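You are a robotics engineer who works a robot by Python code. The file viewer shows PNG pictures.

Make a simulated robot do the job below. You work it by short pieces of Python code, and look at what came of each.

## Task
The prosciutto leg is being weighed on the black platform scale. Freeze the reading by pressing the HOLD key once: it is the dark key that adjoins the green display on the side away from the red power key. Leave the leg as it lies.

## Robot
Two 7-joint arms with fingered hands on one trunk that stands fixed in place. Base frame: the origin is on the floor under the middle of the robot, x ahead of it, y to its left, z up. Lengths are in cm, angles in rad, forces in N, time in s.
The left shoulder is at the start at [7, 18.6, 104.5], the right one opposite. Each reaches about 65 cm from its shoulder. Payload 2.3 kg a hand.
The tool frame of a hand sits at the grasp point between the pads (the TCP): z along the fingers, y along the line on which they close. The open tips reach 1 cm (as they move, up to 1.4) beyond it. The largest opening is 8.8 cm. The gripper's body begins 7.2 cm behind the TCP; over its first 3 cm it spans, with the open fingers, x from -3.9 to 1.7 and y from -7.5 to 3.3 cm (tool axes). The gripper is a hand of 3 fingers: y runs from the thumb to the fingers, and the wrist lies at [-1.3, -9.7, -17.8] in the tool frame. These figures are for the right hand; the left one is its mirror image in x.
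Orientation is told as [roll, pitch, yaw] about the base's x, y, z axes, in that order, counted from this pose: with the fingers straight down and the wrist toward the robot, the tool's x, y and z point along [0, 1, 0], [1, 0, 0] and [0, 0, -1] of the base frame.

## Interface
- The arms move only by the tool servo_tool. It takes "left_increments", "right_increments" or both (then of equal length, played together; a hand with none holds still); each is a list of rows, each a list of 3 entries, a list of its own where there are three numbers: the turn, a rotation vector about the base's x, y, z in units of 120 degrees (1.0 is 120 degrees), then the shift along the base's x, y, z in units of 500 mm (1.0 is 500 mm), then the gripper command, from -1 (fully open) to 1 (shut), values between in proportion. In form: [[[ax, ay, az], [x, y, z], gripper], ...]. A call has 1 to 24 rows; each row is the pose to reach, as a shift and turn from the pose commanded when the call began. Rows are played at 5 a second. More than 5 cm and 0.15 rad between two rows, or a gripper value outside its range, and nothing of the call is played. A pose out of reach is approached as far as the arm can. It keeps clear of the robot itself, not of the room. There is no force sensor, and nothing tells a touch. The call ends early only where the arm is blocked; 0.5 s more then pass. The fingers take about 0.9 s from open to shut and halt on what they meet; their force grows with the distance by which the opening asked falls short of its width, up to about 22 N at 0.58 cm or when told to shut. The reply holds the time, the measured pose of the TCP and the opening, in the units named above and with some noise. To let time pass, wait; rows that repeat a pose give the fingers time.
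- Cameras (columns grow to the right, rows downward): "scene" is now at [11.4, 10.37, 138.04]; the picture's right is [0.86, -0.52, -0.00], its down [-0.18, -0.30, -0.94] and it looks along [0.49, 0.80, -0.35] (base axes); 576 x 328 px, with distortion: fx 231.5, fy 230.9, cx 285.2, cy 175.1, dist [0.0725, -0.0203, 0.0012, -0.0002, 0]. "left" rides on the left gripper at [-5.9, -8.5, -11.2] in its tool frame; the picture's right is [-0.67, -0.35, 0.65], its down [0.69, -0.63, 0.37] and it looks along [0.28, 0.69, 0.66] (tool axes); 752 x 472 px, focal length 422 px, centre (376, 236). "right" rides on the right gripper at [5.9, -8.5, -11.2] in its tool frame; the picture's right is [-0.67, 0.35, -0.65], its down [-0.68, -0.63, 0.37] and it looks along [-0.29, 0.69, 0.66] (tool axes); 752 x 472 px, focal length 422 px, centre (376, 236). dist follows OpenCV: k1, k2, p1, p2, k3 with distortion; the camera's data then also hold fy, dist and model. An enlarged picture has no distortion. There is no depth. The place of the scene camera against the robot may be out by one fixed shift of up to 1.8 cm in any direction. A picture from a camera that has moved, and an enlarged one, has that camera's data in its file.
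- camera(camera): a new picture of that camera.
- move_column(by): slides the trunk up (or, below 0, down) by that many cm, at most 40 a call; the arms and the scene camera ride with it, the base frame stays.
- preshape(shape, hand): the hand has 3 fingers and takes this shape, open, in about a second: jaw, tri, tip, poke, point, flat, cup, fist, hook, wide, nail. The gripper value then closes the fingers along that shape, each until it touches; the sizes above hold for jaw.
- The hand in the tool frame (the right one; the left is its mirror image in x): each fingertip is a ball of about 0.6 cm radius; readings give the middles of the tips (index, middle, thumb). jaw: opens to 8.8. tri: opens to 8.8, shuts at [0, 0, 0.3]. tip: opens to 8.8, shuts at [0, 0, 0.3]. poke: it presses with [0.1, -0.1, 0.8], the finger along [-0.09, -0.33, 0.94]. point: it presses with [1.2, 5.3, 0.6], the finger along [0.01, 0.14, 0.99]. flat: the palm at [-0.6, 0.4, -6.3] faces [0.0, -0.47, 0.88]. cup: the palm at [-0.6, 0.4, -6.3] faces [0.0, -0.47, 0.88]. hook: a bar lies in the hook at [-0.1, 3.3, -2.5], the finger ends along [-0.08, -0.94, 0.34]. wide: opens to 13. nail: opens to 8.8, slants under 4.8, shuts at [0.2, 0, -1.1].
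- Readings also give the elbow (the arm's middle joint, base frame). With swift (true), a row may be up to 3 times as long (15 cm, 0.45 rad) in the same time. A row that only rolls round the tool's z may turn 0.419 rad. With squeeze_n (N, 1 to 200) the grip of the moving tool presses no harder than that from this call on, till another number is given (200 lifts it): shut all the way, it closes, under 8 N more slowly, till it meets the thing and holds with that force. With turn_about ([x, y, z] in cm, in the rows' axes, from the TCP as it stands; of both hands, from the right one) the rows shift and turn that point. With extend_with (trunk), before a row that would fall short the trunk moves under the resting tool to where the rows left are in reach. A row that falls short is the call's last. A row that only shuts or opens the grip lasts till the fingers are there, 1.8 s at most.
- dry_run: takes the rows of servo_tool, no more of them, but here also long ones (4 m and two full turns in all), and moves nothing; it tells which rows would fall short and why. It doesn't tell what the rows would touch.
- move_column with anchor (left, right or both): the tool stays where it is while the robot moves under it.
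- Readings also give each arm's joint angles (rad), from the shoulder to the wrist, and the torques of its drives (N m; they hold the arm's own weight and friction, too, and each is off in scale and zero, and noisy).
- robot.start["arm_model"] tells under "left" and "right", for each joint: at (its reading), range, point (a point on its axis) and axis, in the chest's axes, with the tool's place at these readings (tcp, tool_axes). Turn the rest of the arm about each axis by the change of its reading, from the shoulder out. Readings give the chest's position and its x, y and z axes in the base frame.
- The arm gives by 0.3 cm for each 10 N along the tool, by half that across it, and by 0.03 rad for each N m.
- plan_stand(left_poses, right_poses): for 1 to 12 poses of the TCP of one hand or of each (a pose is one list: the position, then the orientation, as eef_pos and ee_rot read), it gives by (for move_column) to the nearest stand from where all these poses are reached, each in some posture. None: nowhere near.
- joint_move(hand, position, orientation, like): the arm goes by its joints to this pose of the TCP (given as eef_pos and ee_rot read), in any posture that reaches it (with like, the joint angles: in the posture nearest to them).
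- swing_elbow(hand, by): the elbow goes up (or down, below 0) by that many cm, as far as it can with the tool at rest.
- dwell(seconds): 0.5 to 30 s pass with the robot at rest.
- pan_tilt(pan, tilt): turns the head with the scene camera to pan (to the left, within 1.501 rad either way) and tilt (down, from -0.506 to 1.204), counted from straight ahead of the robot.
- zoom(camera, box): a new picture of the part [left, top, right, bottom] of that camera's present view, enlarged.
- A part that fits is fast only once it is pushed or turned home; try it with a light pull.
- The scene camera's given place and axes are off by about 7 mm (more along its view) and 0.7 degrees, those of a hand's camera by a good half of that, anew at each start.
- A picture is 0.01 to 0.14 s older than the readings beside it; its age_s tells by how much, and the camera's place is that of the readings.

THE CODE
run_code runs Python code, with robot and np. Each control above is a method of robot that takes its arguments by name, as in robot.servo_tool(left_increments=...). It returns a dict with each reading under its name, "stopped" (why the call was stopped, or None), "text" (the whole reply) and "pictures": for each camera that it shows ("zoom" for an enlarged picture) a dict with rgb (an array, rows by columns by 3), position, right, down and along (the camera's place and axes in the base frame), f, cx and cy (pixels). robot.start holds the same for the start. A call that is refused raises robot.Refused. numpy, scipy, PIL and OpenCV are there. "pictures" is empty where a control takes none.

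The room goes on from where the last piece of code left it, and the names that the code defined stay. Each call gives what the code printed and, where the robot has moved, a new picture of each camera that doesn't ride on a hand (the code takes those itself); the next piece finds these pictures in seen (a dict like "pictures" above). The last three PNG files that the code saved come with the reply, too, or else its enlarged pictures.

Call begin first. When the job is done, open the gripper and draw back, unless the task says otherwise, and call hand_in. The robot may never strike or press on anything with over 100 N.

Request:
begin()

```text
The code runs in /workdir/runs/start0.
time: 0.0
left_eef_pos: [13.76, 38.41, 114.93]
left_ee_rot: [-0.001, 0.0, 0.0]
left_gripper_width: 8.77
left_shape: jaw
left_fingertips: [[-0.49, 4.91, 0.22], [0.92, 4.97, 0.34], [0.05, -5.01, 0.14]]
left_joint angles: [2.922, -0.016, -1.984, 1.506, -2.306, 1.936, 1.354]
left_joint torques: [0.58, -2.12, -0.53, -1.31, 0.41, 0.13, 0.01]
left_elbow: [11.16, 20.1, 126.99]
right_eef_pos: [34.9, 2.0, 118.76]
right_ee_rot: [0.0, 0.0, 0.001]
right_gripper_width: 8.77
right_shape: jaw
right_fingertips: [[0.55, 4.84, 0.17], [-0.8, 5.0, 0.3], [0.04, -5.01, 0.09]]
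right_joint angles: [2.7, -0.045, 1.436, 0.915, 2.049, 1.74, -2.173]
right_joint torques: [3.69, 1.36, 0.95, -1.66, -0.28, -0.32, 0.04]
right_elbow: [16.91, -15.47, 124.86]
trunk travel left (down, up): [-60.3, 23.7]
chest position: [0.26, 0.25, 104.41]
chest axes: [[1.0, 0.0, -0.0022], [0.0, 1.0, -0.0022], [0.0022, 0.0022, 1.0]]
head pan, tilt: [1.026, 0.351]
at 0 s; pictures: scene
```

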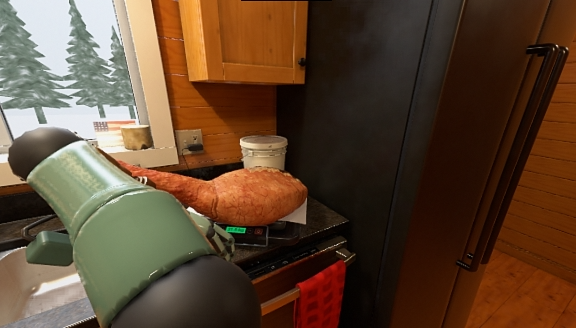

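```python
from PIL import Image
import json
print({k:(v if k not in ('pictures','text') else None) for k,v in robot.start.items()})
def save(p,name):
    Image.fromarray(p['rgb']).save(name)
def info(p):
    print({k:v for k,v in p.items() if k!='rgb'})
info(robot.start['pictures']['scene'])
z=robot.zoom(camera='scene',box=[190,170,330,270]);print(z['pictures'].keys());save(z['pictures']['zoom'],'z.png');info(z['pictures']['zoom'])
l=robot.camera(camera='left');save(l['pictures']['left'],'l.png');info(l['pictures']['left'])
r=robot.camera(camera='right');save(r['pictures']['right'],'r.png');info(r['pictures']['right'])
```

```text
{'stopped': None, 'text': None, 'time': 0.0, 'left_eef_pos': [13.76, 38.41, 114.93], 'left_ee_rot': [-0.001, 0.0, 0.0], 'left_gripper_width': 8.77, 'left_shape': 'jaw', 'left_fingertips': [[-0.49, 4.91, 0.22], [0.92, 4.97, 0.34], [0.05, -5.01, 0.14]], 'left_joint angles': [2.922, -0.016, -1.984, 1.506, -2.306, 1.936, 1.354], 'left_joint torques': [0.58, -2.12, -0.53, -1.31, 0.41, 0.13, 0.01], 'left_elbow': [11.16, 20.1, 126.99], 'right_eef_pos': [34.9, 2.0, 118.76], 'right_ee_rot': [0.0, 0.0, 0.001], 'right_gripper_width': 8.77, 'right_shape': 'jaw', 'right_fingertips': [[0.55, 4.84, 0.17], [-0.8, 5.0, 0.3], [0.04, -5.01, 0.09]], 'right_joint angles': [2.7, -0.045, 1.436, 0.915, 2.049, 1.74, -2.173], 'right_joint torques': [3.69, 1.36, 0.95, -1.66, -0.28, -0.32, 0.04], 'right_elbow': [16.91, -15.47, 124.86], 'trunk travel left (down, up)': [-60.3, 23.7], 'chest position': [0.26, 0.25, 104.41], 'chest axes': [[1.0, 0.0, -0.0022], [0.0, 1.0, -0.0022], [0.0022, 0.0022, 1.0]], 'head pan, tilt': [1.026, 0.351], 'pictures': None, 'arm_model': {'left': {'at': [2.92238, -0.01606, -1.98531, 1.50622, -2.30488, 1.93522, 1.3542], 'range': [[-1.15192, 2.96706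], [-0.40143, 2.56563], [-2.56563, 2.56563], [0.03491, 2.51327], [-2.86234, 2.86234], [-2.00713, 2.00713], [-3.00197, 3.00197]], 'point': [[6.77, 12.99, 0.02], [6.77, 18.36, 0.03], [8.25, 18.23, 6.73], [10.8, 20.05, 22.6], [8.81, 26.03, 25.95], [3.42, 39.13, 28.34], [6.75, 39.15, 23.96]], 'axis': [[0.0, -1.0, -0.0022], [-0.9765, -0.0005, 0.2153], [-0.2153, 0.0183, -0.9764], [-0.8952, -0.4031, 0.1898], [0.3754, -0.9119, -0.1659], [-0.7779, -0.2127, -0.5913], [-0.6046, -0.003, 0.7965]], 'slides': [False, False, False, False, False, False, False], 'tcp': [13.17, 37.93, 10.58], 'tool_axes': [[0.0, 1.0, 0.0038], [1.0, 0.0, 0.0035], [0.0035, 0.0038, -1.0]]}, 'right': {'at': [2.6995, -0.04468, 1.43588, 0.91403, 2.04884, 1.74097, -2.17311], 'range': [[-1.15192, 2.96706], [-0.40143, 2.56563], [-2.56563, 2.56563], [0.03491, 2.51327], [-2.86234, 2.86234], [-2.00713, 2.00713], [-3.00197, 3.00197]], 'point': [[6.77, -13.46, -0.04], [6.77, -18.83, -0.06], [9.69, -18.54, 6.15], [16.74, -15.57, 20.41], [19.68, -11.41, 25.41], [24.58, 0.22, 32.26], [27.9, 0.25, 27.88]], 'axis': [[0.0, -1.0, -0.0022], [0.9048, 0.001, -0.4258], [0.4254, 0.0426, 0.904], [-0.8991, 0.1335, 0.4168], [0.3413, 0.8101, 0.4767], [-0.6569, 0.5683, -0.4955], [0.6048, 0.0048, -0.7964]], 'slides': [False, False, False, False, False, False, False], 'tcp': [34.33, 1.59, 14.52], 'tool_axes': [[-0.0012, 1.0, 0.0051], [1.0, 0.0012, 0.0037], [0.0037, 0.0051, -1.0]]}}}
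{'position': array([ 11.4 ,  10.37, 138.04]), 'right': array([ 8.551e-01, -5.185e-01, -7.000e-04]), 'down': array([-0.1799, -0.2954, -0.9383]), 'along': array([ 0.4863,  0.8024, -0.3459]), 'f': 231.5, 'cx': 285.2, 'cy': 175.1, 'fy': 230.9, 'dist': array([ 0.0725, -0.0203,  0.0012, -0.0002,  0.    ]), 'model': 'radial', 'age_s': 0.03}
dict_keys(['zoom'])
{'position': array([ 11.4 ,  10.37, 138.04]), 'right': array([ 8.551e-01, -5.185e-01, -7.000e-04]), 'down': array([-0.1799, -0.2954, -0.9383]), 'along': array([ 0.4863,  0.8024, -0.3459]), 'f': 763.6, 'cx': 369.4, 'cy': 16.7, 'age_s': 0.03}
{'position': array([  5.07,  32.66, 126.17]), 'right': array([-0.3499, -0.6701, -0.6547]), 'down': array([-0.6296,  0.6857, -0.3652]), 'along': array([ 0.6937,  0.2844, -0.6617]), 'f': 421.8, 'cx': 376.0, 'cy': 236.0, 'age_s': 0.025}
{'position': array([ 26.36,   7.99, 130.07]), 'right': array([ 0.3487, -0.6702,  0.6552]), 'down': array([-0.6293, -0.6854, -0.3661]), 'along': array([ 0.6944, -0.2847, -0.6608]), 'f': 421.8, 'cx': 376.0, 'cy': 236.0, 'age_s': 0.019}
at 0 s; pictures: z.png, l.png, r.png
```

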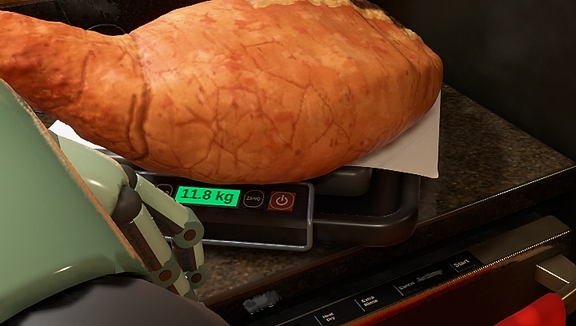

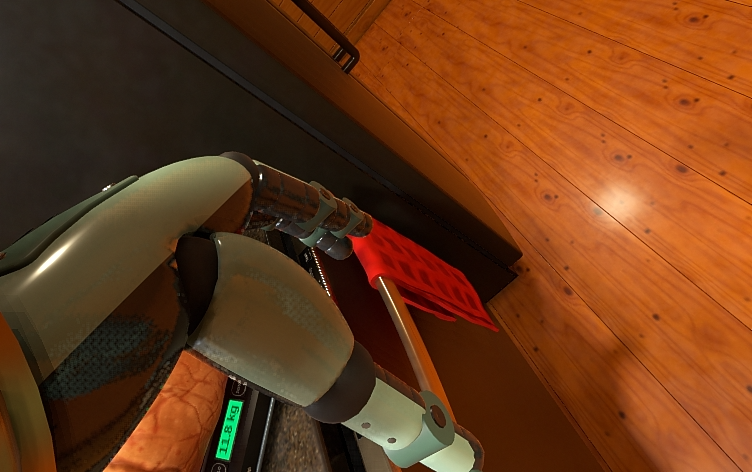

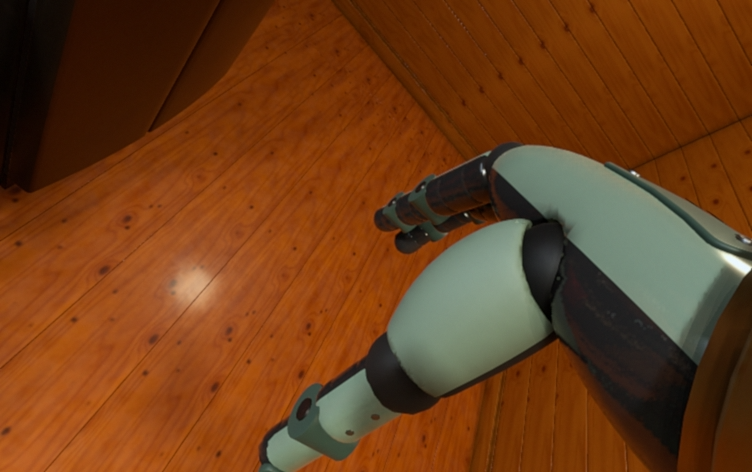

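```python
import cv2
def ray(p,u,v):
    if 'dist' in p:
        K=np.array([[p['f'],0,p['cx']],[0,p.get('fy',p['f']),p['cy']],[0,0,1]])
        x,y=cv2.undistortPoints(np.array([[[u,v]]],float),K,np.array(p['dist']))[0,0]
    else:
        x=(u-p['cx'])/p['f'];y=(v-p['cy'])/p['f']
    d=np.array(p['along'])+x*np.array(p['right'])+y*np.array(p['down'])
    return np.array(p['position']),d/np.linalg.norm(d)
def tri(rays):
    A=np.zeros((3,3));b=np.zeros(3)
    for o,d in rays:
        M=np.eye(3)-np.outer(d,d);A+=M;b+=M@o
    X=np.linalg.solve(A,b)
    return X,[float(np.linalg.norm(np.cross(X-o,d))) for o,d in rays]
def proj(p,X):
    d=np.array(X)-p['position'];zz=d@p['along']
    return np.array([p['cx']+p['f']*(d@p['right'])/zz,p['cy']+p['f']*(d@p['down'])/zz])
def atz(r,z):
    o,d=r;return o+d*(z-o[2])/d[2]
Z0=z['pictures']['zoom'];L0=l['pictures']['left']
print(tri([ray(Z0,208,196),ray(L0,230,429)]))
print(tri([ray(Z0,254,199),ray(L0,240,387)]))
z1=robot.zoom(camera='scene',box=[215,212,275,250])['pictures']['zoom'];save(z1,'z.png')
z2=robot.zoom(camera='left',box=[160,350,350,472])['pictures']['zoom'];save(z2,'z2.png')
```

```text
(array([31.18054765, 73.69612266, 95.94409871]), [0.3742379482115014, 0.3742379482115059])
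(array([34.75117029, 70.64048305, 96.10471111]), [0.37370094550918254, 0.3737009455091555])
at 0 s; pictures: z.png, z2.png
```

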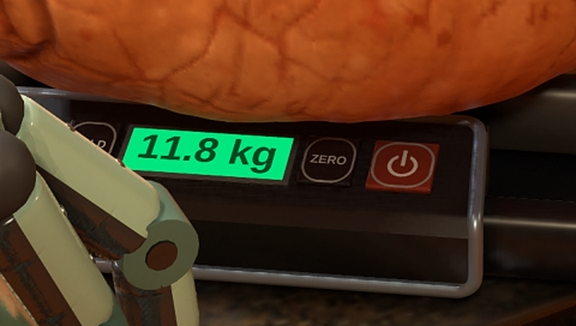

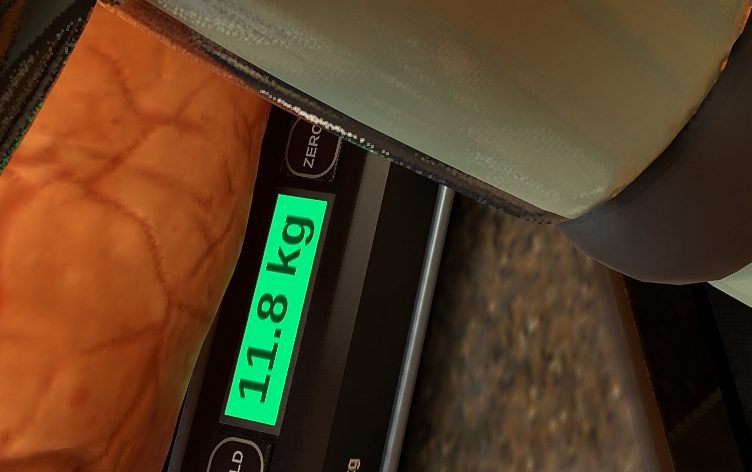

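```python
from scipy.spatial.transform import Rotation as Rot
R0=np.array([[0,1,0],[1,0,0],[0,0,-1.]]).T
def Rof(rpy): return Rot.from_euler('xyz',rpy).as_matrix()@R0
def rpyof(R): return Rot.from_matrix(R@R0.T).as_euler('xyz')
a=robot.pan_tilt(pan=1.45,tilt=0.6);print(a['text'])
p=robot.camera(camera='scene')['pictures']['scene'];info(p)
Image.fromarray(p['rgb']).resize((1152,656),Image.LANCZOS).save('s1.png')
a=robot.pan_tilt(pan=1.15,tilt=0.55)
p=robot.camera(camera='scene')['pictures']['scene'];info(p)
Image.fromarray(p['rgb']).resize((1152,656),Image.LANCZOS).save('s2.png')
```

```text
time: 1.3
left_eef_pos: [13.8, 38.36, 114.91]
left_ee_rot: [-0.002, 0.002, 0.0]
left_gripper_width: 8.77
left_shape: jaw
left_fingertips: [[-0.49, 4.91, 0.22], [0.92, 4.97, 0.34], [0.05, -5.01, 0.14]]
left_joint angles: [2.92, -0.017, -1.984, 1.51, -2.306, 1.936, 1.354]
left_joint torques: [1.03, -1.88, -0.63, -1.45, 0.37, 0.15, 0.0]
left_elbow: [11.16, 20.1, 126.99]
right_eef_pos: [34.93, 2.06, 118.81]
right_ee_rot: [0.0, 0.002, 0.001]
right_gripper_width: 8.77
right_shape: jaw
right_fingertips: [[0.55, 4.84, 0.17], [-0.8, 5.0, 0.3], [0.04, -5.01, 0.09]]
right_joint angles: [2.698, -0.047, 1.435, 0.908, 2.049, 1.744, -2.178]
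right_joint torques: [4.08, 1.26, 1.02, -1.61, -0.27, -0.27, 0.07]
right_elbow: [16.88, -15.27, 125.18]
trunk travel left (down, up): [-60.3, 23.7]
chest position: [0.26, 0.25, 104.41]
chest axes: [[1.0, 0.0, -0.0022], [0.0, 1.0, -0.0022], [0.0022, 0.0022, 1.0]]
head pan, tilt: [1.45, 0.599]
{'position': array([  6.62,  11.22, 135.2 ]), 'right': array([ 0.9928, -0.1202, -0.002 ]), 'down': array([-0.0696, -0.5618, -0.8243]), 'along': array([ 0.098 ,  0.8185, -0.5661]), 'f': 231.5, 'cx': 285.2, 'cy': 175.1, 'fy': 230.9, 'dist': array([ 0.0725, -0.0203,  0.0012, -0.0002,  0.    ]), 'model': 'radial', 'age_s': 0.049}
{'position': array([  9.87,  10.53, 135.73]), 'right': array([ 0.9124, -0.4094, -0.001 ]), 'down': array([-0.2161, -0.4796, -0.8505]), 'along': array([ 0.3477,  0.7761, -0.5261]), 'f': 231.5, 'cx': 285.2, 'cy': 175.1, 'fy': 230.9, 'dist': array([ 0.0725, -0.0203,  0.0012, -0.0002,  0.    ]), 'model': 'radial', 'age_s': 0.022}
at 2 s; pictures: scene, s1.png, s2.png
```

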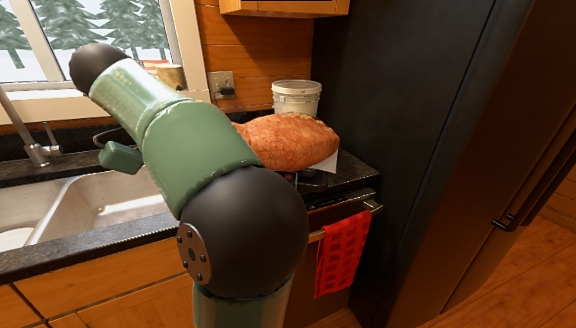

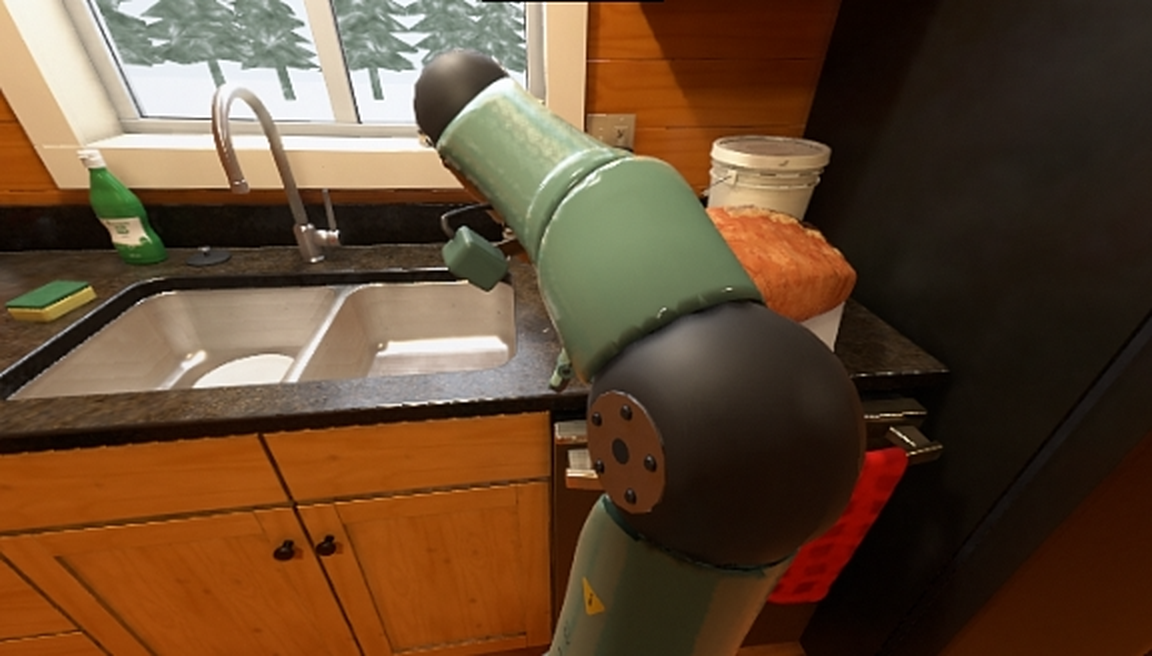

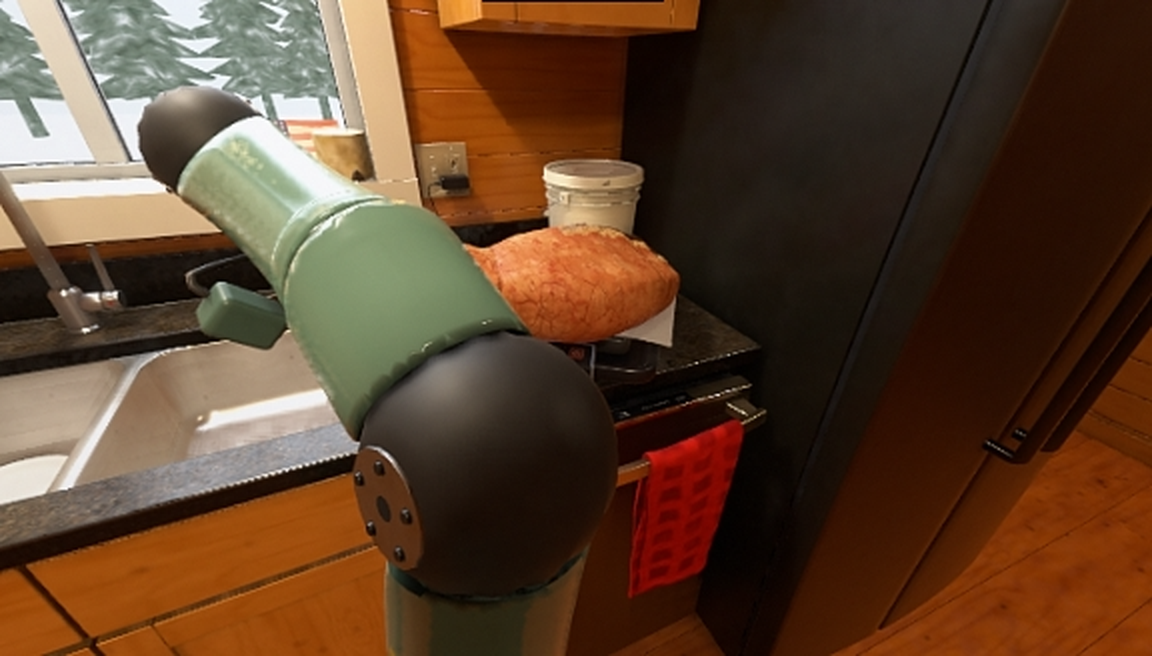

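```python
from scipy.optimize import least_squares
AM=robot.start['arm_model']['left']
at=np.array(AM['at']);rng=np.array(AM['range']);PT=np.array(AM['point']);AX=np.array(AM['axis']);AX=AX/np.linalg.norm(AX,axis=1)[:,None]
TA=np.array(AM['tool_axes']).T
U,_,Vt=np.linalg.svd(TA);TA=U@Vt
def fk(q,st=None):
    st=st or cur
    C=np.array(st['chest axes']).T;c=np.array(st['chest position'])
    R=np.eye(3);t=np.zeros(3);pts=[]
    for i in range(7):
        pts.append(C@(R@PT[i]+t)+c)
        Ri=Rot.from_rotvec(AX[i]*(q[i]-at[i])).as_matrix()
        t=t+R@(PT[i]-Ri@PT[i]);R=R@Ri
    return C@(R@np.array(AM['tcp'])+t)+c,C@R@TA,np.array(pts)
cur=a
print(fk(a['left_joint angles']))
def iks(pos,R,n=30,st=None,seed=0):
    rs=np.random.RandomState(seed);out=[]
    for k in range(n):
        q0=rs.uniform(rng[:,0]+.1,rng[:,1]-.1)
        def f(q):
            p,Rr,_=fk(q,st);return np.r_[p-pos,20*Rot.from_matrix(Rr@R.T).as_rotvec()]
        s=least_squares(f,q0,bounds=(rng[:,0]+.03,rng[:,1]-.03),max_nfev=60)
        if s.cost<0.005: out.append((s.x,fk(s.x,st)[2][3]))
    return out
for q,e in iks(np.array([18,50,110]),Rof([0,-0.2,0.8]),n=14): print(q.round(2),e.round(1))
for pose in ([27.5,76.5,96,0,-0.6,1.2],[27.5,76.5,96,0,-0.3,1.2],[27.5,76.5,96,0,-0.9,1.2]):
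    print(robot.plan_stand(left_poses=[pose])['text'])
```

```text
(array([ 13.46223008,  38.15938923, 114.85100444]), array([[ 1.57669850e-03,  1.00000059e+00,  8.59841727e-04],
       [ 1.00000134e+00, -1.57155198e-03, -3.69494276e-04],
       [-3.68143209e-04,  8.60425462e-04, -1.00000441e+00]]), array([[  7.020042  ,  13.250046  , 104.385906  ],
       [  7.02006231,  18.620069  , 104.383555  ],
       [  8.51665301,  18.4990289 , 111.08006967],
       [ 11.10909318,  20.34165999, 126.94065915],
       [  9.13190941,  26.33482864, 130.2747069 ],
       [  3.76113833,  39.44873128, 132.6316087 ],
       [  7.07957082,  39.44523421, 128.24276729]]))
[ 1.08  2.53  2.52  1.79  1.85  1.27 -2.77] [ -7.9  32.8 114.5]
[ 1.09  2.52  2.53  1.79 -1.3  -1.28  0.38] [ -7.9  33.  114.3]
by: None
by: None
by: 0.0
at 2 s; pictures: scene
```

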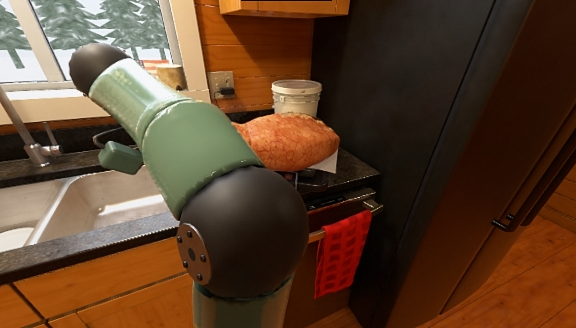

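```python
def rows_to(p0,Rs,p1,R1,grip=-1,step=3.0,astep=0.12):
    dp=np.array(p1)-p0;rv=Rot.from_matrix(R1@Rs.T).as_rotvec()
    n=int(max(1,np.ceil(np.linalg.norm(dp)/step),np.ceil(np.linalg.norm(rv)/astep)))
    return [[list(map(float,rv*k/n/np.radians(120))),list(map(float,dp*k/n/50)),grip] for k in range(1,n+1)]
def pose(st): return np.array(st['left_eef_pos']),Rof(st['left_ee_rot'])
def campose(p,R):
    return dict(position=p+R@np.array([-5.9,-8.5,-11.2]),right=R@np.array([-0.67,-0.35,0.65]),down=R@np.array([0.69,-0.63,0.37]),along=R@np.array([0.28,0.69,0.66]),f=421.8,cx=376,cy=236)
H=np.array([27.5,76.5,96])
p0,Rs=pose(cur)
for P,e in (([16,50,113],[0,-0.3,1.1]),([22,52,110],[0,-0.3,1.1]),([20,55,110],[0,-0.4,1.3]),([10,55,110],[0,-0.3,1.0])):
    print(P,e,proj(campose(np.array(P),Rof(e)),H))
    print(robot.dry_run(left_increments=rows_to(p0,Rs,P,Rof(e)))['text'])
```

```text
[16, 50, 113] [0, -0.3, 1.1] [441.80706522 227.57405253]
every row is in reach
left fingertips at the last pose, as now bent (base frame): [[18.4, 53.9, 114.2], [17.2, 54.7, 114.2], [13.6, 45.7, 111.4]]
[22, 52, 110] [0, -0.3, 1.1] [403.89441647 262.41726783]
every row is in reach
left fingertips at the last pose, as now bent (base frame): [[24.4, 55.9, 111.2], [23.2, 56.7, 111.2], [19.6, 47.7, 108.4]]
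[20, 55, 110] [0, -0.4, 1.3] [483.32144442 237.45568717]
every row is in reach
left fingertips at the last pose, as now bent (base frame): [[21.5, 59.2, 111.7], [20.2, 59.7, 111.7], [18.6, 50.6, 107.9]]
[10, 55, 110] [0, -0.3, 1.0] [459.86579495 184.68103272]
every row is in reach
left fingertips at the last pose, as now bent (base frame): [[12.8, 58.7, 111.2], [11.7, 59.5, 111.2], [7.2, 51.0, 108.4]]
at 2 s; pictures: scene
```

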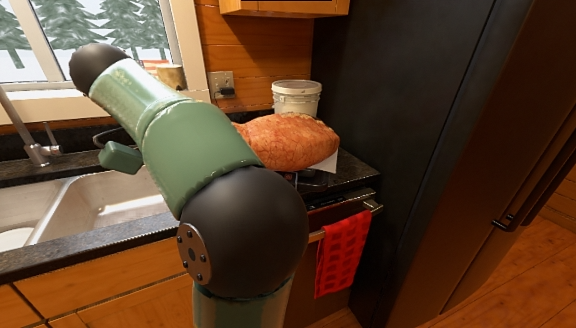

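```python
GRIP=-1
def brief(a):
    for k in ('time','stopped','left_eef_pos','left_ee_rot','left_shape','left_fingertips','left_joint angles','left_joint torques','left_elbow','chest position'): print(k,a.get(k))
def go(P,e,step=3.0,astep=0.12,**kw):
    global cur
    p0,Rs=pose(cur)
    R1=Rof(e) if np.size(e)==3 else e
    rows=rows_to(p0,Rs,P,R1,GRIP,step,astep)
    cur=robot.servo_tool(left_increments=rows,**kw);brief(cur)
    if cur['stopped']: print(cur['text'])
    return cur
go([10,53,111],[0,-0.3,1.0])
cur=robot.preshape(shape='point',hand='left');brief(cur)
L1=robot.camera(camera='left')['pictures']['left'];save(L1,'l.png');info(L1)
```

```text
time 4.8
stopped None
left_eef_pos [9.78, 52.9, 111.03]
left_ee_rot [-0.003, -0.301, 1.006]
left_shape jaw
left_fingertips [[-0.49, 4.91, 0.22], [0.92, 4.97, 0.34], [0.05, -5.01, 0.14]]
left_joint angles [2.747, 0.19, -2.201, 1.784, -1.759, 1.29, 1.642]
left_joint torques [0.08, -3.45, -1.03, -1.49, 0.63, -0.01, -0.03]
left_elbow [14.2, 24.49, 125.39]
chest position [0.25, 0.3, 104.38]
time 6.4
stopped None
left_eef_pos [9.84, 53.1, 110.86]
left_ee_rot [0.001, -0.3, 1.004]
left_shape point
left_fingertips [[-1.23, 5.42, 0.01], [0.76, -0.66, -4.65], [-1.57, 2.94, -2.32]]
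left_joint angles [2.745, 0.19, -2.197, 1.784, -1.758, 1.29, 1.641]
left_joint torques [0.57, -3.15, -1.17, -1.56, 0.61, -0.01, 0.03]
left_elbow [14.33, 24.68, 125.53]
chest position [0.28, 0.31, 104.47]
{'position': array([  8.56,  40.31, 119.18]), 'right': array([ 0.4925, -0.4763, -0.7284]), 'down': array([-0.842 , -0.0493, -0.5372]), 'along': array([ 0.2199,  0.8779, -0.4254]), 'f': 421.8, 'cx': 376.0, 'cy': 236.0, 'age_s': 0.032}
at 6 s; pictures: scene, l.png
```

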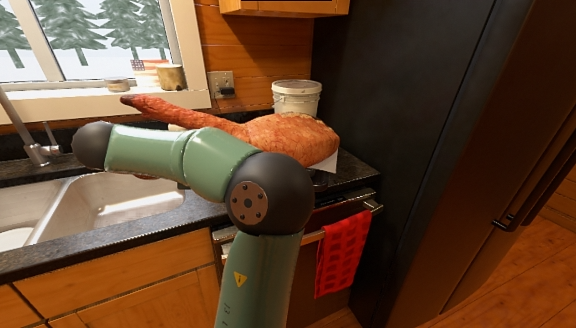

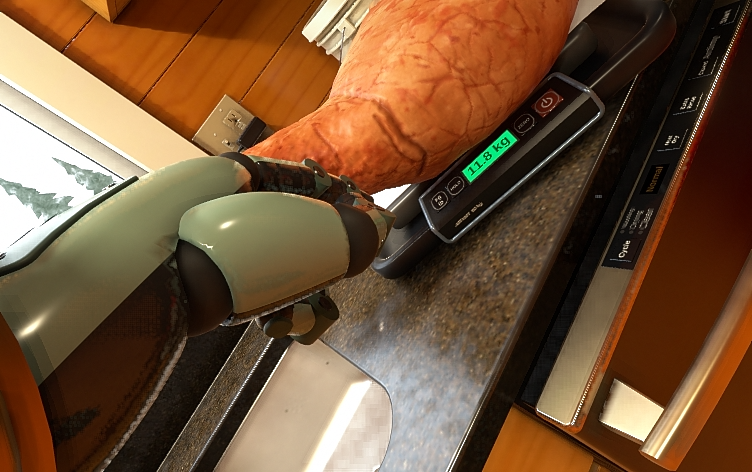

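```python
A1=robot.zoom(camera='left',box=[400,80,620,250])['pictures']['zoom'];save(A1,'a1.png');info(A1)
A1b=robot.zoom(camera='left',box=[415,135,535,215])['pictures']['zoom'];save(A1b,'a1b.png');info(A1b)
p0,Rs=pose(cur)
for P,e in (([30,52,108],[0,-0.3,1.75]),([26,56,108],[0,-0.35,1.6]),([22,60,108],[0,-0.35,1.4])):
    print(P,e,proj(campose(np.array(P),Rof(e)),H),campose(np.array(P),Rof(e))['position'])
    print(robot.dry_run(left_increments=rows_to(p0,Rs,P,Rof(e)))['text'])
```

```text
{'position': array([  8.56,  40.31, 119.18]), 'right': array([ 0.4925, -0.4763, -0.7284]), 'down': array([-0.842 , -0.0493, -0.5372]), 'along': array([ 0.2199,  0.8779, -0.4254]), 'f': 1171.0, 'cx': 4.0, 'cy': 433.1, 'age_s': 0.032}
{'position': array([  8.56,  40.31, 119.18]), 'right': array([ 0.4925, -0.4763, -0.7284]), 'down': array([-0.842 , -0.0493, -0.5372]), 'along': array([ 0.2199,  0.8779, -0.4254]), 'f': 2488.3, 'cx': -208.1, 'cy': 595.9, 'age_s': 0.032}
[30, 52, 108] [0, -0.3, 1.75] [447.17945176 193.54722142] [ 37.84290274  41.80450887 116.18784692]
left hand would fall short: row 7 (row 7: joint 7 at its end (1 is at the shoulder); short by 2.4 cm and 0.087 rad; another posture of the arm reaches the last pose; with extend_with the robot looks for a place from which the rows are in reach)
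left fingertips at the last pose, as now bent (base frame): [[30.2, 57.1, 109.7], [29.5, 49.8, 112.3], [31.2, 54.2, 111.2]]
[26, 56, 108] [0, -0.35, 1.6] [471.80910188 220.74364916] [ 32.24277222  44.35219588 115.60634302]
every row is in reach
left fingertips at the last pose, as now bent (base frame): [[27.0, 60.9, 110.0], [25.2, 53.7, 112.2], [27.5, 57.8, 111.3]]
[22, 60, 108] [0, -0.35, 1.4] [488.90169794 233.80479999] [ 25.80427095  47.34412909 115.60634302]
every row is in reach
left fingertips at the last pose, as now bent (base frame): [[24.0, 64.6, 110.0], [20.8, 57.9, 112.2], [23.9, 61.5, 111.3]]
at 6 s; pictures: scene, a1.png, a1b.png
```

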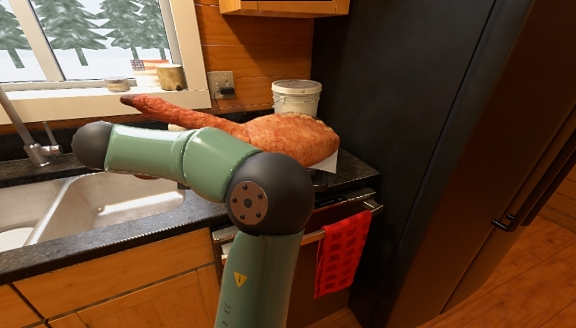

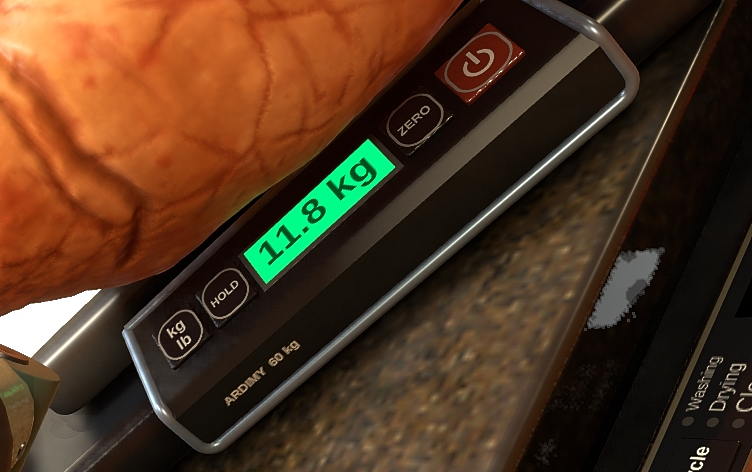

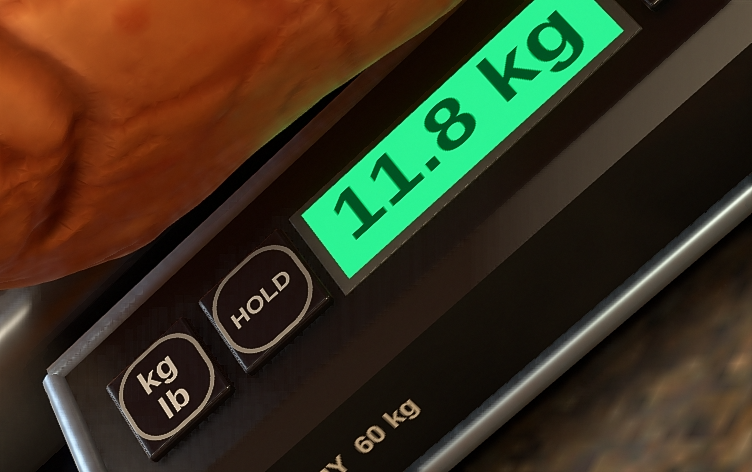

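```python
go([26,55,108],[0,-0.35,1.55])
L2=robot.camera(camera='left')['pictures']['left'];save(L2,'l.png');info(L2)
c=proj(L2,[31,73.7,96]);print(c)
A2=robot.zoom(camera='left',box=[int(c[0]-130),int(c[1]-110),int(c[0]+130),int(c[1]+110)])['pictures']['zoom'];save(A2,'a2.png');info(A2)
```

```text
time 8.2
stopped None
left_eef_pos [26.1, 54.96, 108.04]
left_ee_rot [0.002, -0.354, 1.545]
left_shape point
left_fingertips [[-1.11, 5.22, 0.03], [0.82, -0.64, -4.82], [-1.5, 2.59, -2.1]]
left_joint angles [1.969, -0.033, -1.972, 1.735, -1.724, 0.929, 2.766]
left_joint torques [3.84, -0.93, -2.79, -0.61, 0.31, -0.42, 0.0]
left_elbow [27.76, 20.02, 114.14]
chest position [0.43, 0.25, 104.38]
{'position': array([ 31.66,  43.08, 115.69]), 'right': array([ 0.6644, -0.1165, -0.7382]), 'down': array([-0.6983, -0.449 , -0.5575]), 'along': array([-0.2665,  0.8859, -0.3797]), 'f': 421.8, 'cx': 376.0, 'cy': 236.0, 'age_s': 0.04}
[503.70299402 207.97988465]
{'position': array([ 31.66,  43.08, 115.69]), 'right': array([ 0.6644, -0.1165, -0.7382]), 'down': array([-0.6983, -0.449 , -0.5575]), 'along': array([-0.2665,  0.8859, -0.3797]), 'f': 904.8, 'cx': 103.5, 'cy': 298.2, 'age_s': 0.04}
at 8 s; pictures: scene, l.png, a2.png
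```

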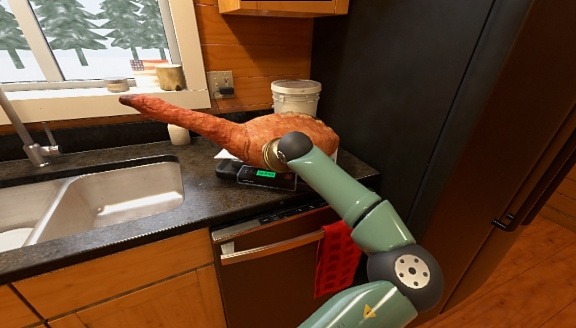

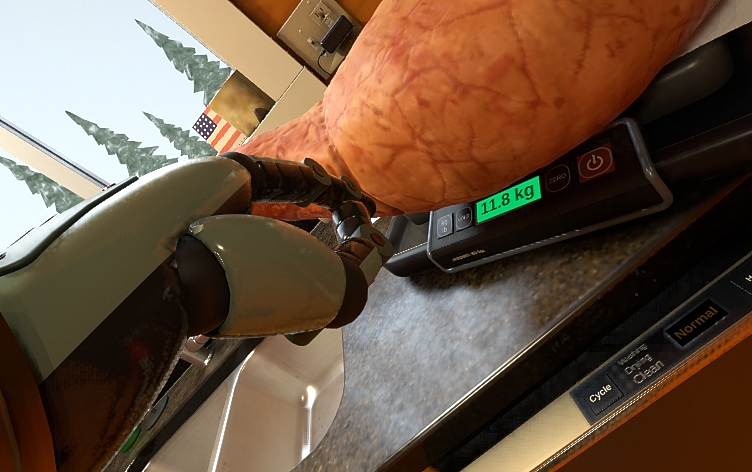

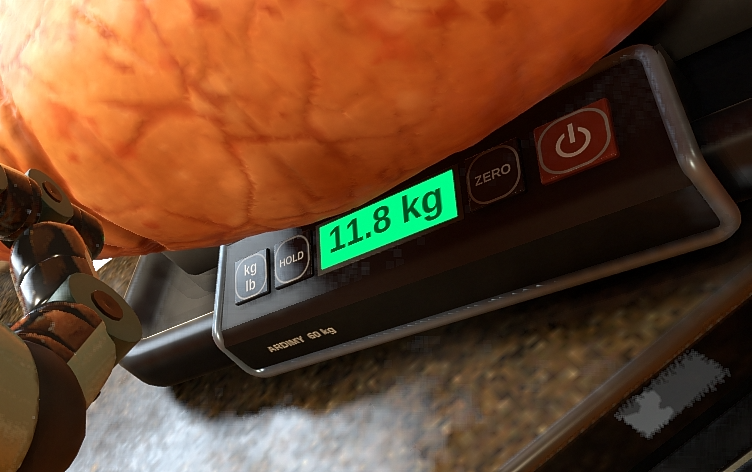

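```python
F={'hold':((226,293),(292,258)),'kglb':((180,335),(251,277)),'zero':((415,119),(493,175)),'pow':((479,63),(574,141)),
'dTL':((243,254),(319,228)),'dBL':((265,284),(321,270)),'dTR':((369,139),(453,169)),'dBR':((395,165),(458,216)),
'txtA':((226,403),(269,350)),'txtg':((298,345),(335,331))}
X={}
for k,(u,v) in F.items():
    X[k],e=tri([ray(A1,*u),ray(A2,*v)]);print(k,X[k].round(2),np.round(e,2))
ex=X['dBR']+X['dTR']-X['dBL']-X['dTL'];ex/=np.linalg.norm(ex)
ey=X['dTL']+X['dTR']-X['dBL']-X['dBR'];print(np.linalg.norm(ey)/2);ey/=np.linalg.norm(ey)
print(ex,ey,np.cross(ex,ey))
S2=robot.zoom(camera='scene',box=[205,125,325,205])['pictures']['zoom'];save(S2,'s2.png');info(S2)
print(proj(S2,X['hold']))
```

```text
hold [27.88 77.35 95.89] [0.02 0.02]
kglb [25.88 78.83 95.87] [0.02 0.02]
zero [35.3  71.6  95.95] [0.02 0.02]
pow [37.63 69.99 95.82] [0. 0.]
dTL [29.59 77.21 96.13] [0.02 0.02]
dBL [28.48 75.77 95.48] [0.02 0.02]
dTR [34.67 73.43 96.07] [0. 0.]
dBR [33.53 71.88 95.53] [0.04 0.04]
txtA [24.17 77.07 93.55] [0.01 0.01]
txtg [27.04 74.92 93.38] [0.01 0.01]
1.9670132411370858
[ 7.97384685e-01 -6.03470897e-01 -7.35458852e-04] [0.57453387 0.76112249 0.30100398] [-0.18108736 -0.24043851  0.95362188]
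{'position': array([ 10.1 ,  10.57, 135.68]), 'right': array([ 0.9123, -0.4095, -0.0024]), 'down': array([-0.2176, -0.4798, -0.85  ]), 'along': array([ 0.3469,  0.7759, -0.5268]), 'f': 944.2, 'cx': 369.2, 'cy': 204.2, 'age_s': 0.045}
[237.3086814  179.15368662]
at 8 s; pictures: s2.png
```

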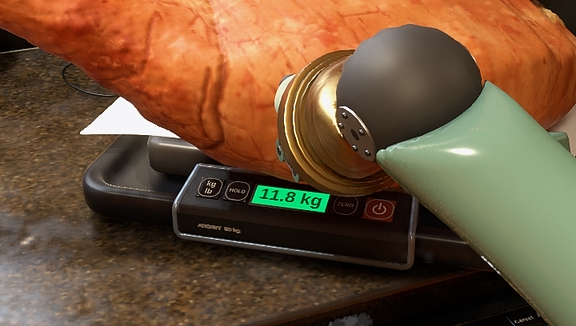

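```python
H=X['hold'].copy()
V=[L1,L2]
def view(P,e):
    p0,Rs=pose(cur)
    t=robot.dry_run(left_increments=rows_to(p0,Rs,P,Rof(e)))['text']
    if 'every row' not in t: print('SKIP',t);return
    go(P,e);robot.dwell(seconds=0.5)
    p=robot.camera(camera='left')['pictures']['left'];V.append(p);save(p,'v%d.png'%len(V));print(proj(p,H),p['position'])
view([21,58,108],[0,-0.3,1.35])
view([16,60,108],[0,-0.3,1.15])
view([11,64,108],[0,-0.3,0.9])
```

```text
time 9.8
stopped None
left_eef_pos [20.84, 57.86, 108.0]
left_ee_rot [-0.001, -0.295, 1.349]
left_shape point
left_fingertips [[-1.11, 5.22, 0.03], [0.82, -0.64, -4.82], [-1.5, 2.59, -2.1]]
left_joint angles [2.248, 0.157, -1.934, 1.723, -1.588, 0.967, 2.262]
left_joint torques [2.67, -2.63, -2.23, -1.23, 0.41, -0.29, 0.05]
left_elbow [23.71, 24.22, 118.93]
chest position [0.3, 0.33, 104.52]
[468.95485288 204.74071095] [ 23.91  45.53 116.33]
time 11.3
stopped None
left_eef_pos [16.05, 59.96, 108.04]
left_ee_rot [0.003, -0.304, 1.149]
left_shape point
left_fingertips [[-1.11, 5.22, 0.03], [0.82, -0.64, -4.82], [-1.5, 2.59, -2.1]]
left_joint angles [2.503, 0.337, -1.979, 1.635, -1.545, 1.07, 1.887]
left_joint torques [1.5, -3.02, -2.16, -1.44, 0.47, -0.06, 0.05]
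left_elbow [18.66, 28.27, 121.81]
chest position [0.25, 0.37, 104.52]
[481.9574267  194.32013009] [ 16.48  47.23 116.32]
time 13.5
stopped None
left_eef_pos [10.88, 64.05, 108.0]
left_ee_rot [-0.006, -0.296, 0.908]
left_shape point
left_fingertips [[-1.11, 5.22, 0.03], [0.82, -0.64, -4.82], [-1.5, 2.59, -2.1]]
left_joint angles [2.838, 0.682, -2.159, 1.15, -1.602, 1.293, 1.78]
left_joint torques [0.05, -5.68, -1.2, -1.29, 0.59, -0.04, 0.01]
left_elbow [10.54, 34.39, 120.67]
chest position [0.16, 0.35, 104.44]
[490.2637184  181.19418567] [  8.27  51.65 116.24]
at 14 s; pictures: scene, v3.png, v4.png, v5.png
```

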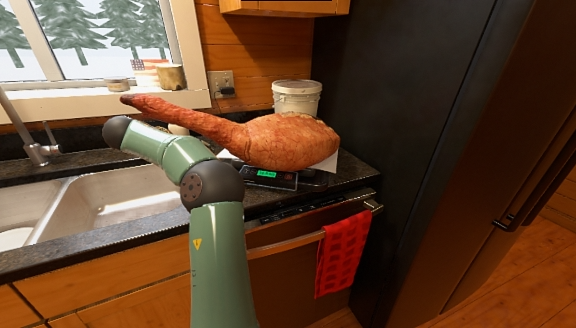

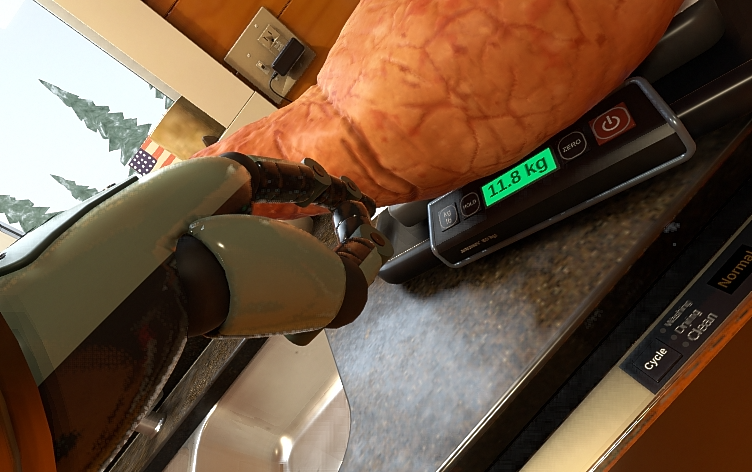

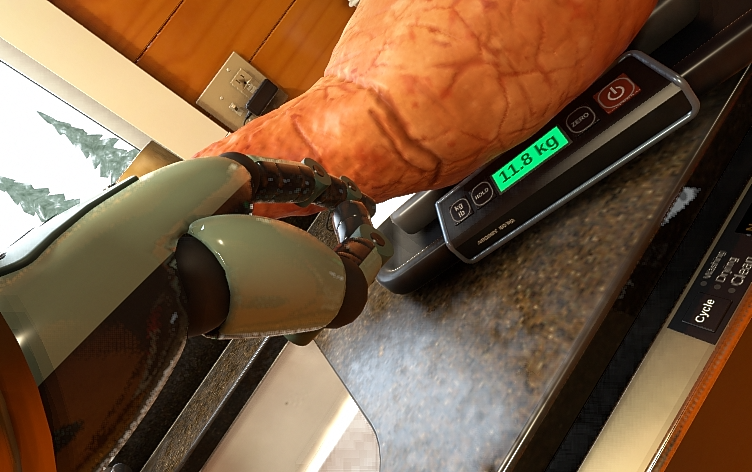

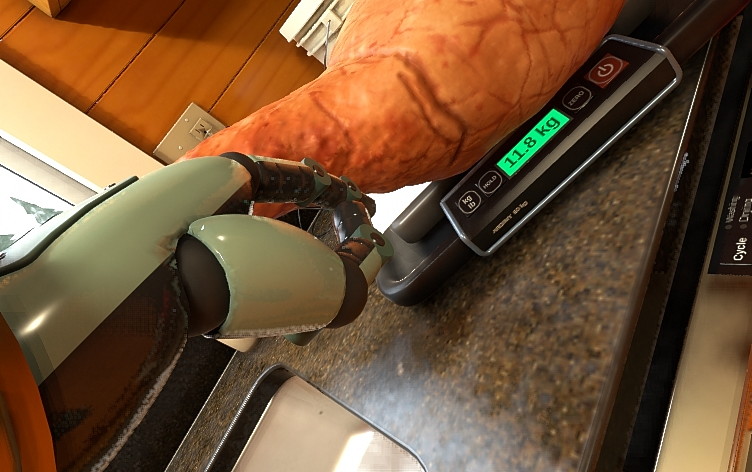

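```python
def gray(p): 
    g=cv2.cvtColor(p['rgb'],cv2.COLOR_RGB2GRAY).astype(np.float32);g=np.log(g+8)
    return cv2.GaussianBlur(g,(0,0),0.7)-cv2.GaussianBlur(g,(0,0),4)
def sweep(ri,oth,box,w=11):
    ref=V[ri];x0,y0,x1,y1=box
    uu,vv=np.meshgrid(np.arange(x0,x1),np.arange(y0,y1))
    D=ref['along']+((uu-ref['cx'])/ref['f'])[...,None]*ref['right']+((vv-ref['cy'])/ref['f'])[...,None]*ref['down']
    g0=gray(ref)[y0:y1,x0:x1];bl=lambda a:cv2.blur(a,(w,w))
    m0=bl(g0);s0=bl(g0*g0)-m0*m0
    G={j:gray(V[j]) for j in oth}
    ds=np.arange(22,48,0.15);S=[]
    for d in ds:
        P=ref['position']+D*d;s=0
        for j in oth:
            o=V[j];Q=P-o['position'];zz=Q@o['along']
            u=(o['cx']+o['f']*(Q@o['right'])/zz).astype(np.float32);v=(o['cy']+o['f']*(Q@o['down'])/zz).astype(np.float32)
            g=cv2.remap(G[j],u,v,cv2.INTER_LINEAR);m=bl(g)
            s=s+(bl(g*g0)-m*m0)/np.sqrt(np.maximum(s0*(bl(g*g)-m*m),1e-12))
        S.append(s/len(oth))
    S=np.array(S);k=S.argmax(0);sc=S.max(0)
    P=ref['position']+D*ds[k][...,None]
    rgb=ref['rgb'][y0:y1,x0:x1].astype(int)
    leg=(rgb[...,0]>1.45*rgb[...,1])&(rgb[...,0]>70)
    return P,sc,leg,rgb
P,sc,leg,rgb=sweep(3,[2,4],[300,0,700,300])
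ex=np.array([0.797,-0.604,0]);ex/=np.linalg.norm(ex);ef=np.array([-ex[1],ex[0],0]);ez=np.array([0,0,1.])
B=np.array([ex,ef,ez])
m=(sc>0.7)
Q=(P[m]-H)@B.T;col=rgb[m];isleg=leg[m]
print(m.sum())
from PIL import ImageDraw
im=Image.new('RGB',(1400,900),'white');dr=ImageDraw.Draw(im)
for i,(a0,a1) in enumerate([(-6,-4),(-3,-1),(-1,1),(1,3),(3,5),(6,9)]):
    ox=(i%3)*460+230;oy=(i//3)*450+340;s=20
    for g in range(-10,11,2):
        dr.line([ox+g*s,oy-16*s,ox+g*s,oy+4*s],fill=(220,220,220) if g else (0,0,255))
    for g in range(-4,17,2):
        dr.line([ox-10*s,oy-g*s,ox+10*s,oy-g*s],fill=(220,220,220) if g else (0,0,255))
    dr.text((ox-200,oy-330),'along %g..%g'%(a0,a1),fill=0)
    for q,c in zip(Q,col):
        if a0<q[0]<a1 and abs(q[1])<11 and -5<q[2]<16: dr.point([ox+q[1]*s,oy-q[2]*s],fill=tuple(int(t*0.8) for t in c))
im.save('prof.png')
```

```text
51068
at 14 s; pictures: prof.png
```

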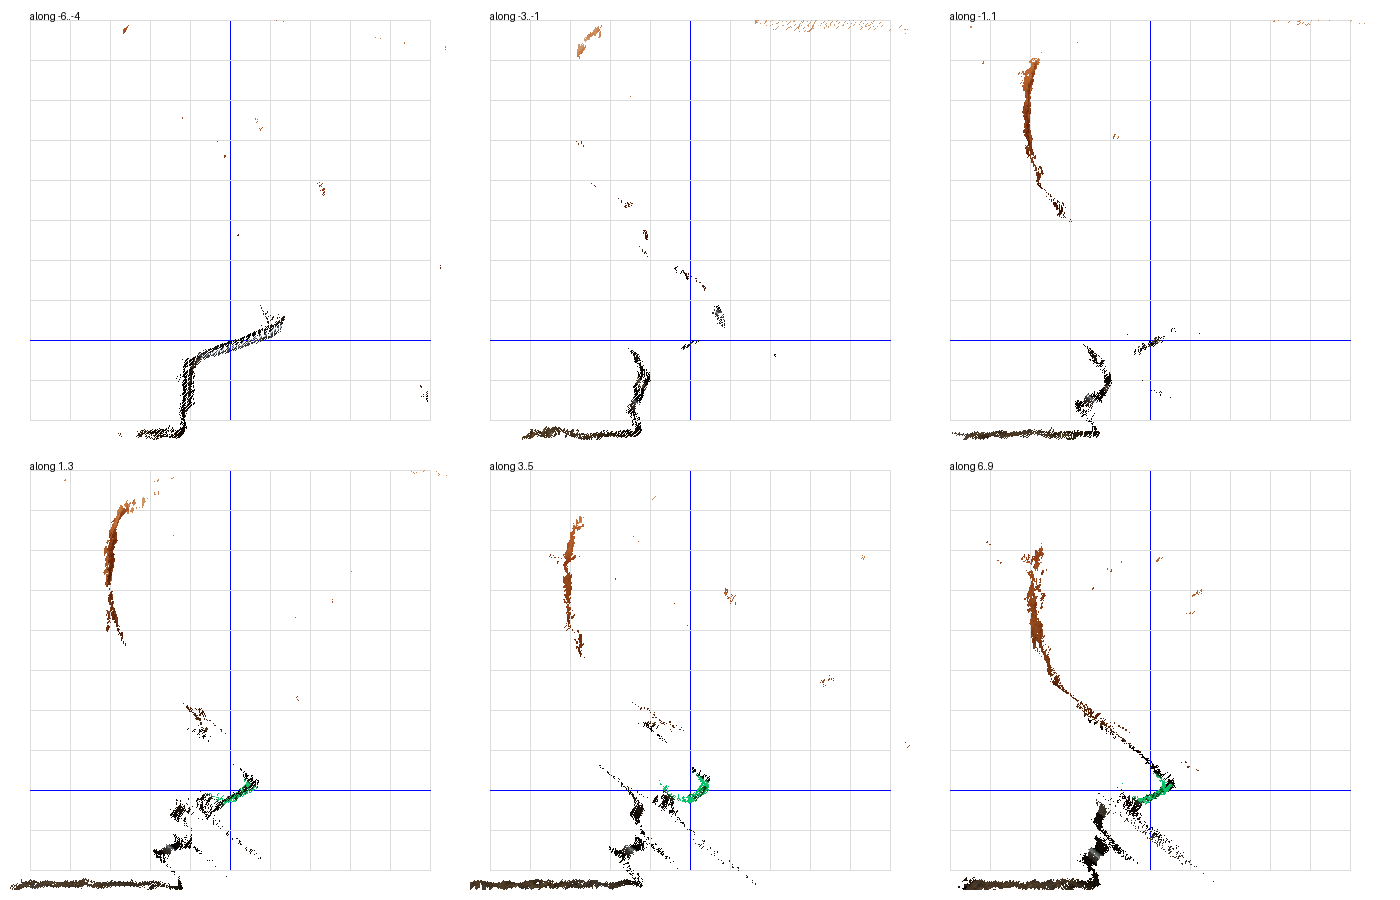

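```python
LEG=P[(sc>0.75)&leg]
a=robot.pan_tilt(pan=0.1,tilt=0.55)
p=robot.camera(camera='scene')['pictures']['scene'];Image.fromarray(p['rgb']).resize((1152,656),Image.LANCZOS).save('s1.png')
pr,Rr=np.array(a['right_eef_pos']),Rof(a['right_ee_rot'])
for P_,e in (([36,10,118],[0,-0.7,1.4]),([34,10,120],[0,-0.7,1.2]),([34,12,120],[0,-0.9,1.57])):
    print(robot.dry_run(right_increments=rows_to(pr,Rr,P_,Rof(e)))['text'])
```

```text
right hand would fall short: row 13 (row 13: joint 7 at its end (1 is at the shoulder); short by 0.5 cm and 0.087 rad; another posture of the arm reaches the last pose; with extend_with the robot looks for a place from which the rows are in reach)
right fingertips at the last pose, as now bent (base frame): [[36.0, 13.7, 120.9], [37.4, 13.6, 120.9], [35.2, 6.1, 114.6]]
every row is in reach
right fingertips at the last pose, as now bent (base frame): [[34.8, 13.6, 122.9], [36.2, 13.2, 122.9], [32.5, 6.3, 116.6]]
right hand would fall short: row 14, 15 (row 14: joint 7 at its end (1 is at the shoulder); short by 0.3 cm and 0.07 rad; another posture of the arm reaches the last pose; with extend_with the robot looks for a place from which the rows are in reach)
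right fingertips at the last pose, as now bent (base frame): [[33.4, 15.0, 123.6], [34.8, 15.1, 123.6], [33.9, 8.8, 115.9]]
at 16 s; pictures: scene, s1.png
```

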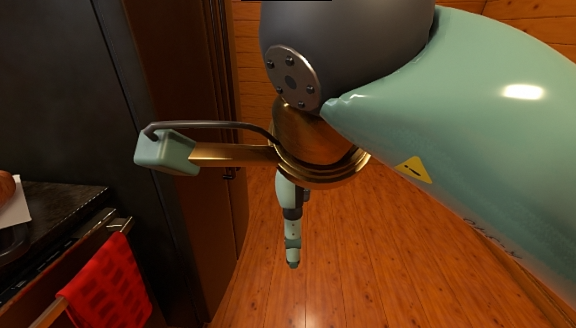

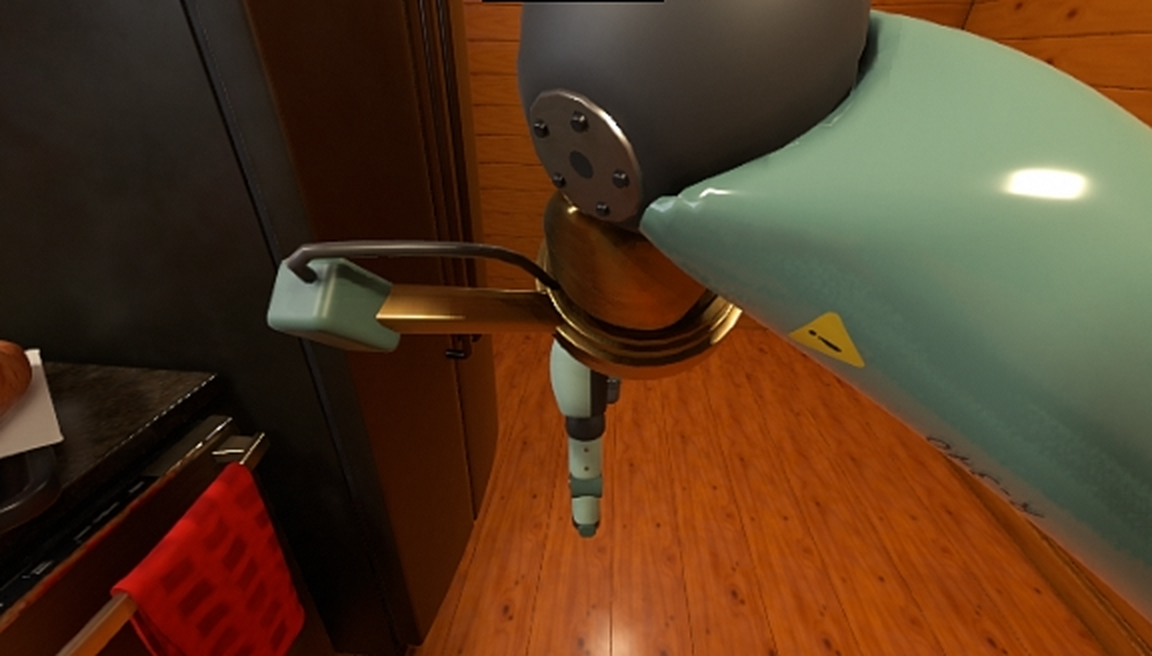

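```python
a=robot.servo_tool(right_increments=rows_to(pr,Rr,[34,10,120],Rof([0,-0.7,1.2])));print(a['stopped'],a['right_eef_pos'],a['right_ee_rot'])
def toolgrid(p,st,hand,name):
    P0=np.array(st[hand+'_eef_pos']);R=Rof(st[hand+'_ee_rot'])
    im=Image.fromarray(p['rgb']).resize((p['rgb'].shape[1]*2,p['rgb'].shape[0]*2),Image.LANCZOS);d=ImageDraw.Draw(im)
    for y in range(-8,9,2):
        for zz in range(-12,3,2):
            u=proj(p,P0+R@np.array([0,y,zz]))*2;d.ellipse([u[0]-2,u[1]-2,u[0]+2,u[1]+2],fill='white');
            if y%4==0 and zz%4==0:d.text(u+3,'%d,%d'%(y,zz),fill='white')
    for t in st[hand+'_fingertips']:
        u=proj(p,P0+R@np.array(t))*2;d.ellipse([u[0]-4,u[1]-4,u[0]+4,u[1]+4],fill='red')
    im.save(name)
a=robot.pan_tilt(pan=0.1,tilt=0.65)
for sh in ('poke','point'):
    robot.preshape(shape=sh,hand='right');a=robot.dwell(seconds=0.7);print(a['right_fingertips'])
    p=robot.zoom(camera='scene',box=[190,70,450,240])['pictures']['zoom'];toolgrid(p,a,'right',sh+'.png')
    R=Rof(a['right_ee_rot']);print('cam in tool',R.T@(p['position']-a['right_eef_pos']))
```

```text
None [33.87, 9.77, 119.75] [0.004, -0.704, 1.193]
[[0.19, 0.03, 0.26], [-0.8, -0.35, -3.99], [0.46, -0.2, -3.39]]
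cam in tool [ 13.59707331  -1.28686976 -20.51969697]
[[1.23, 5.17, -0.02], [-0.75, -0.63, -4.76], [1.55, 2.61, -2.16]]
cam in tool [ 13.60637993  -1.28968153 -20.52203807]
at 25 s; pictures: scene, poke.png, point.png
```

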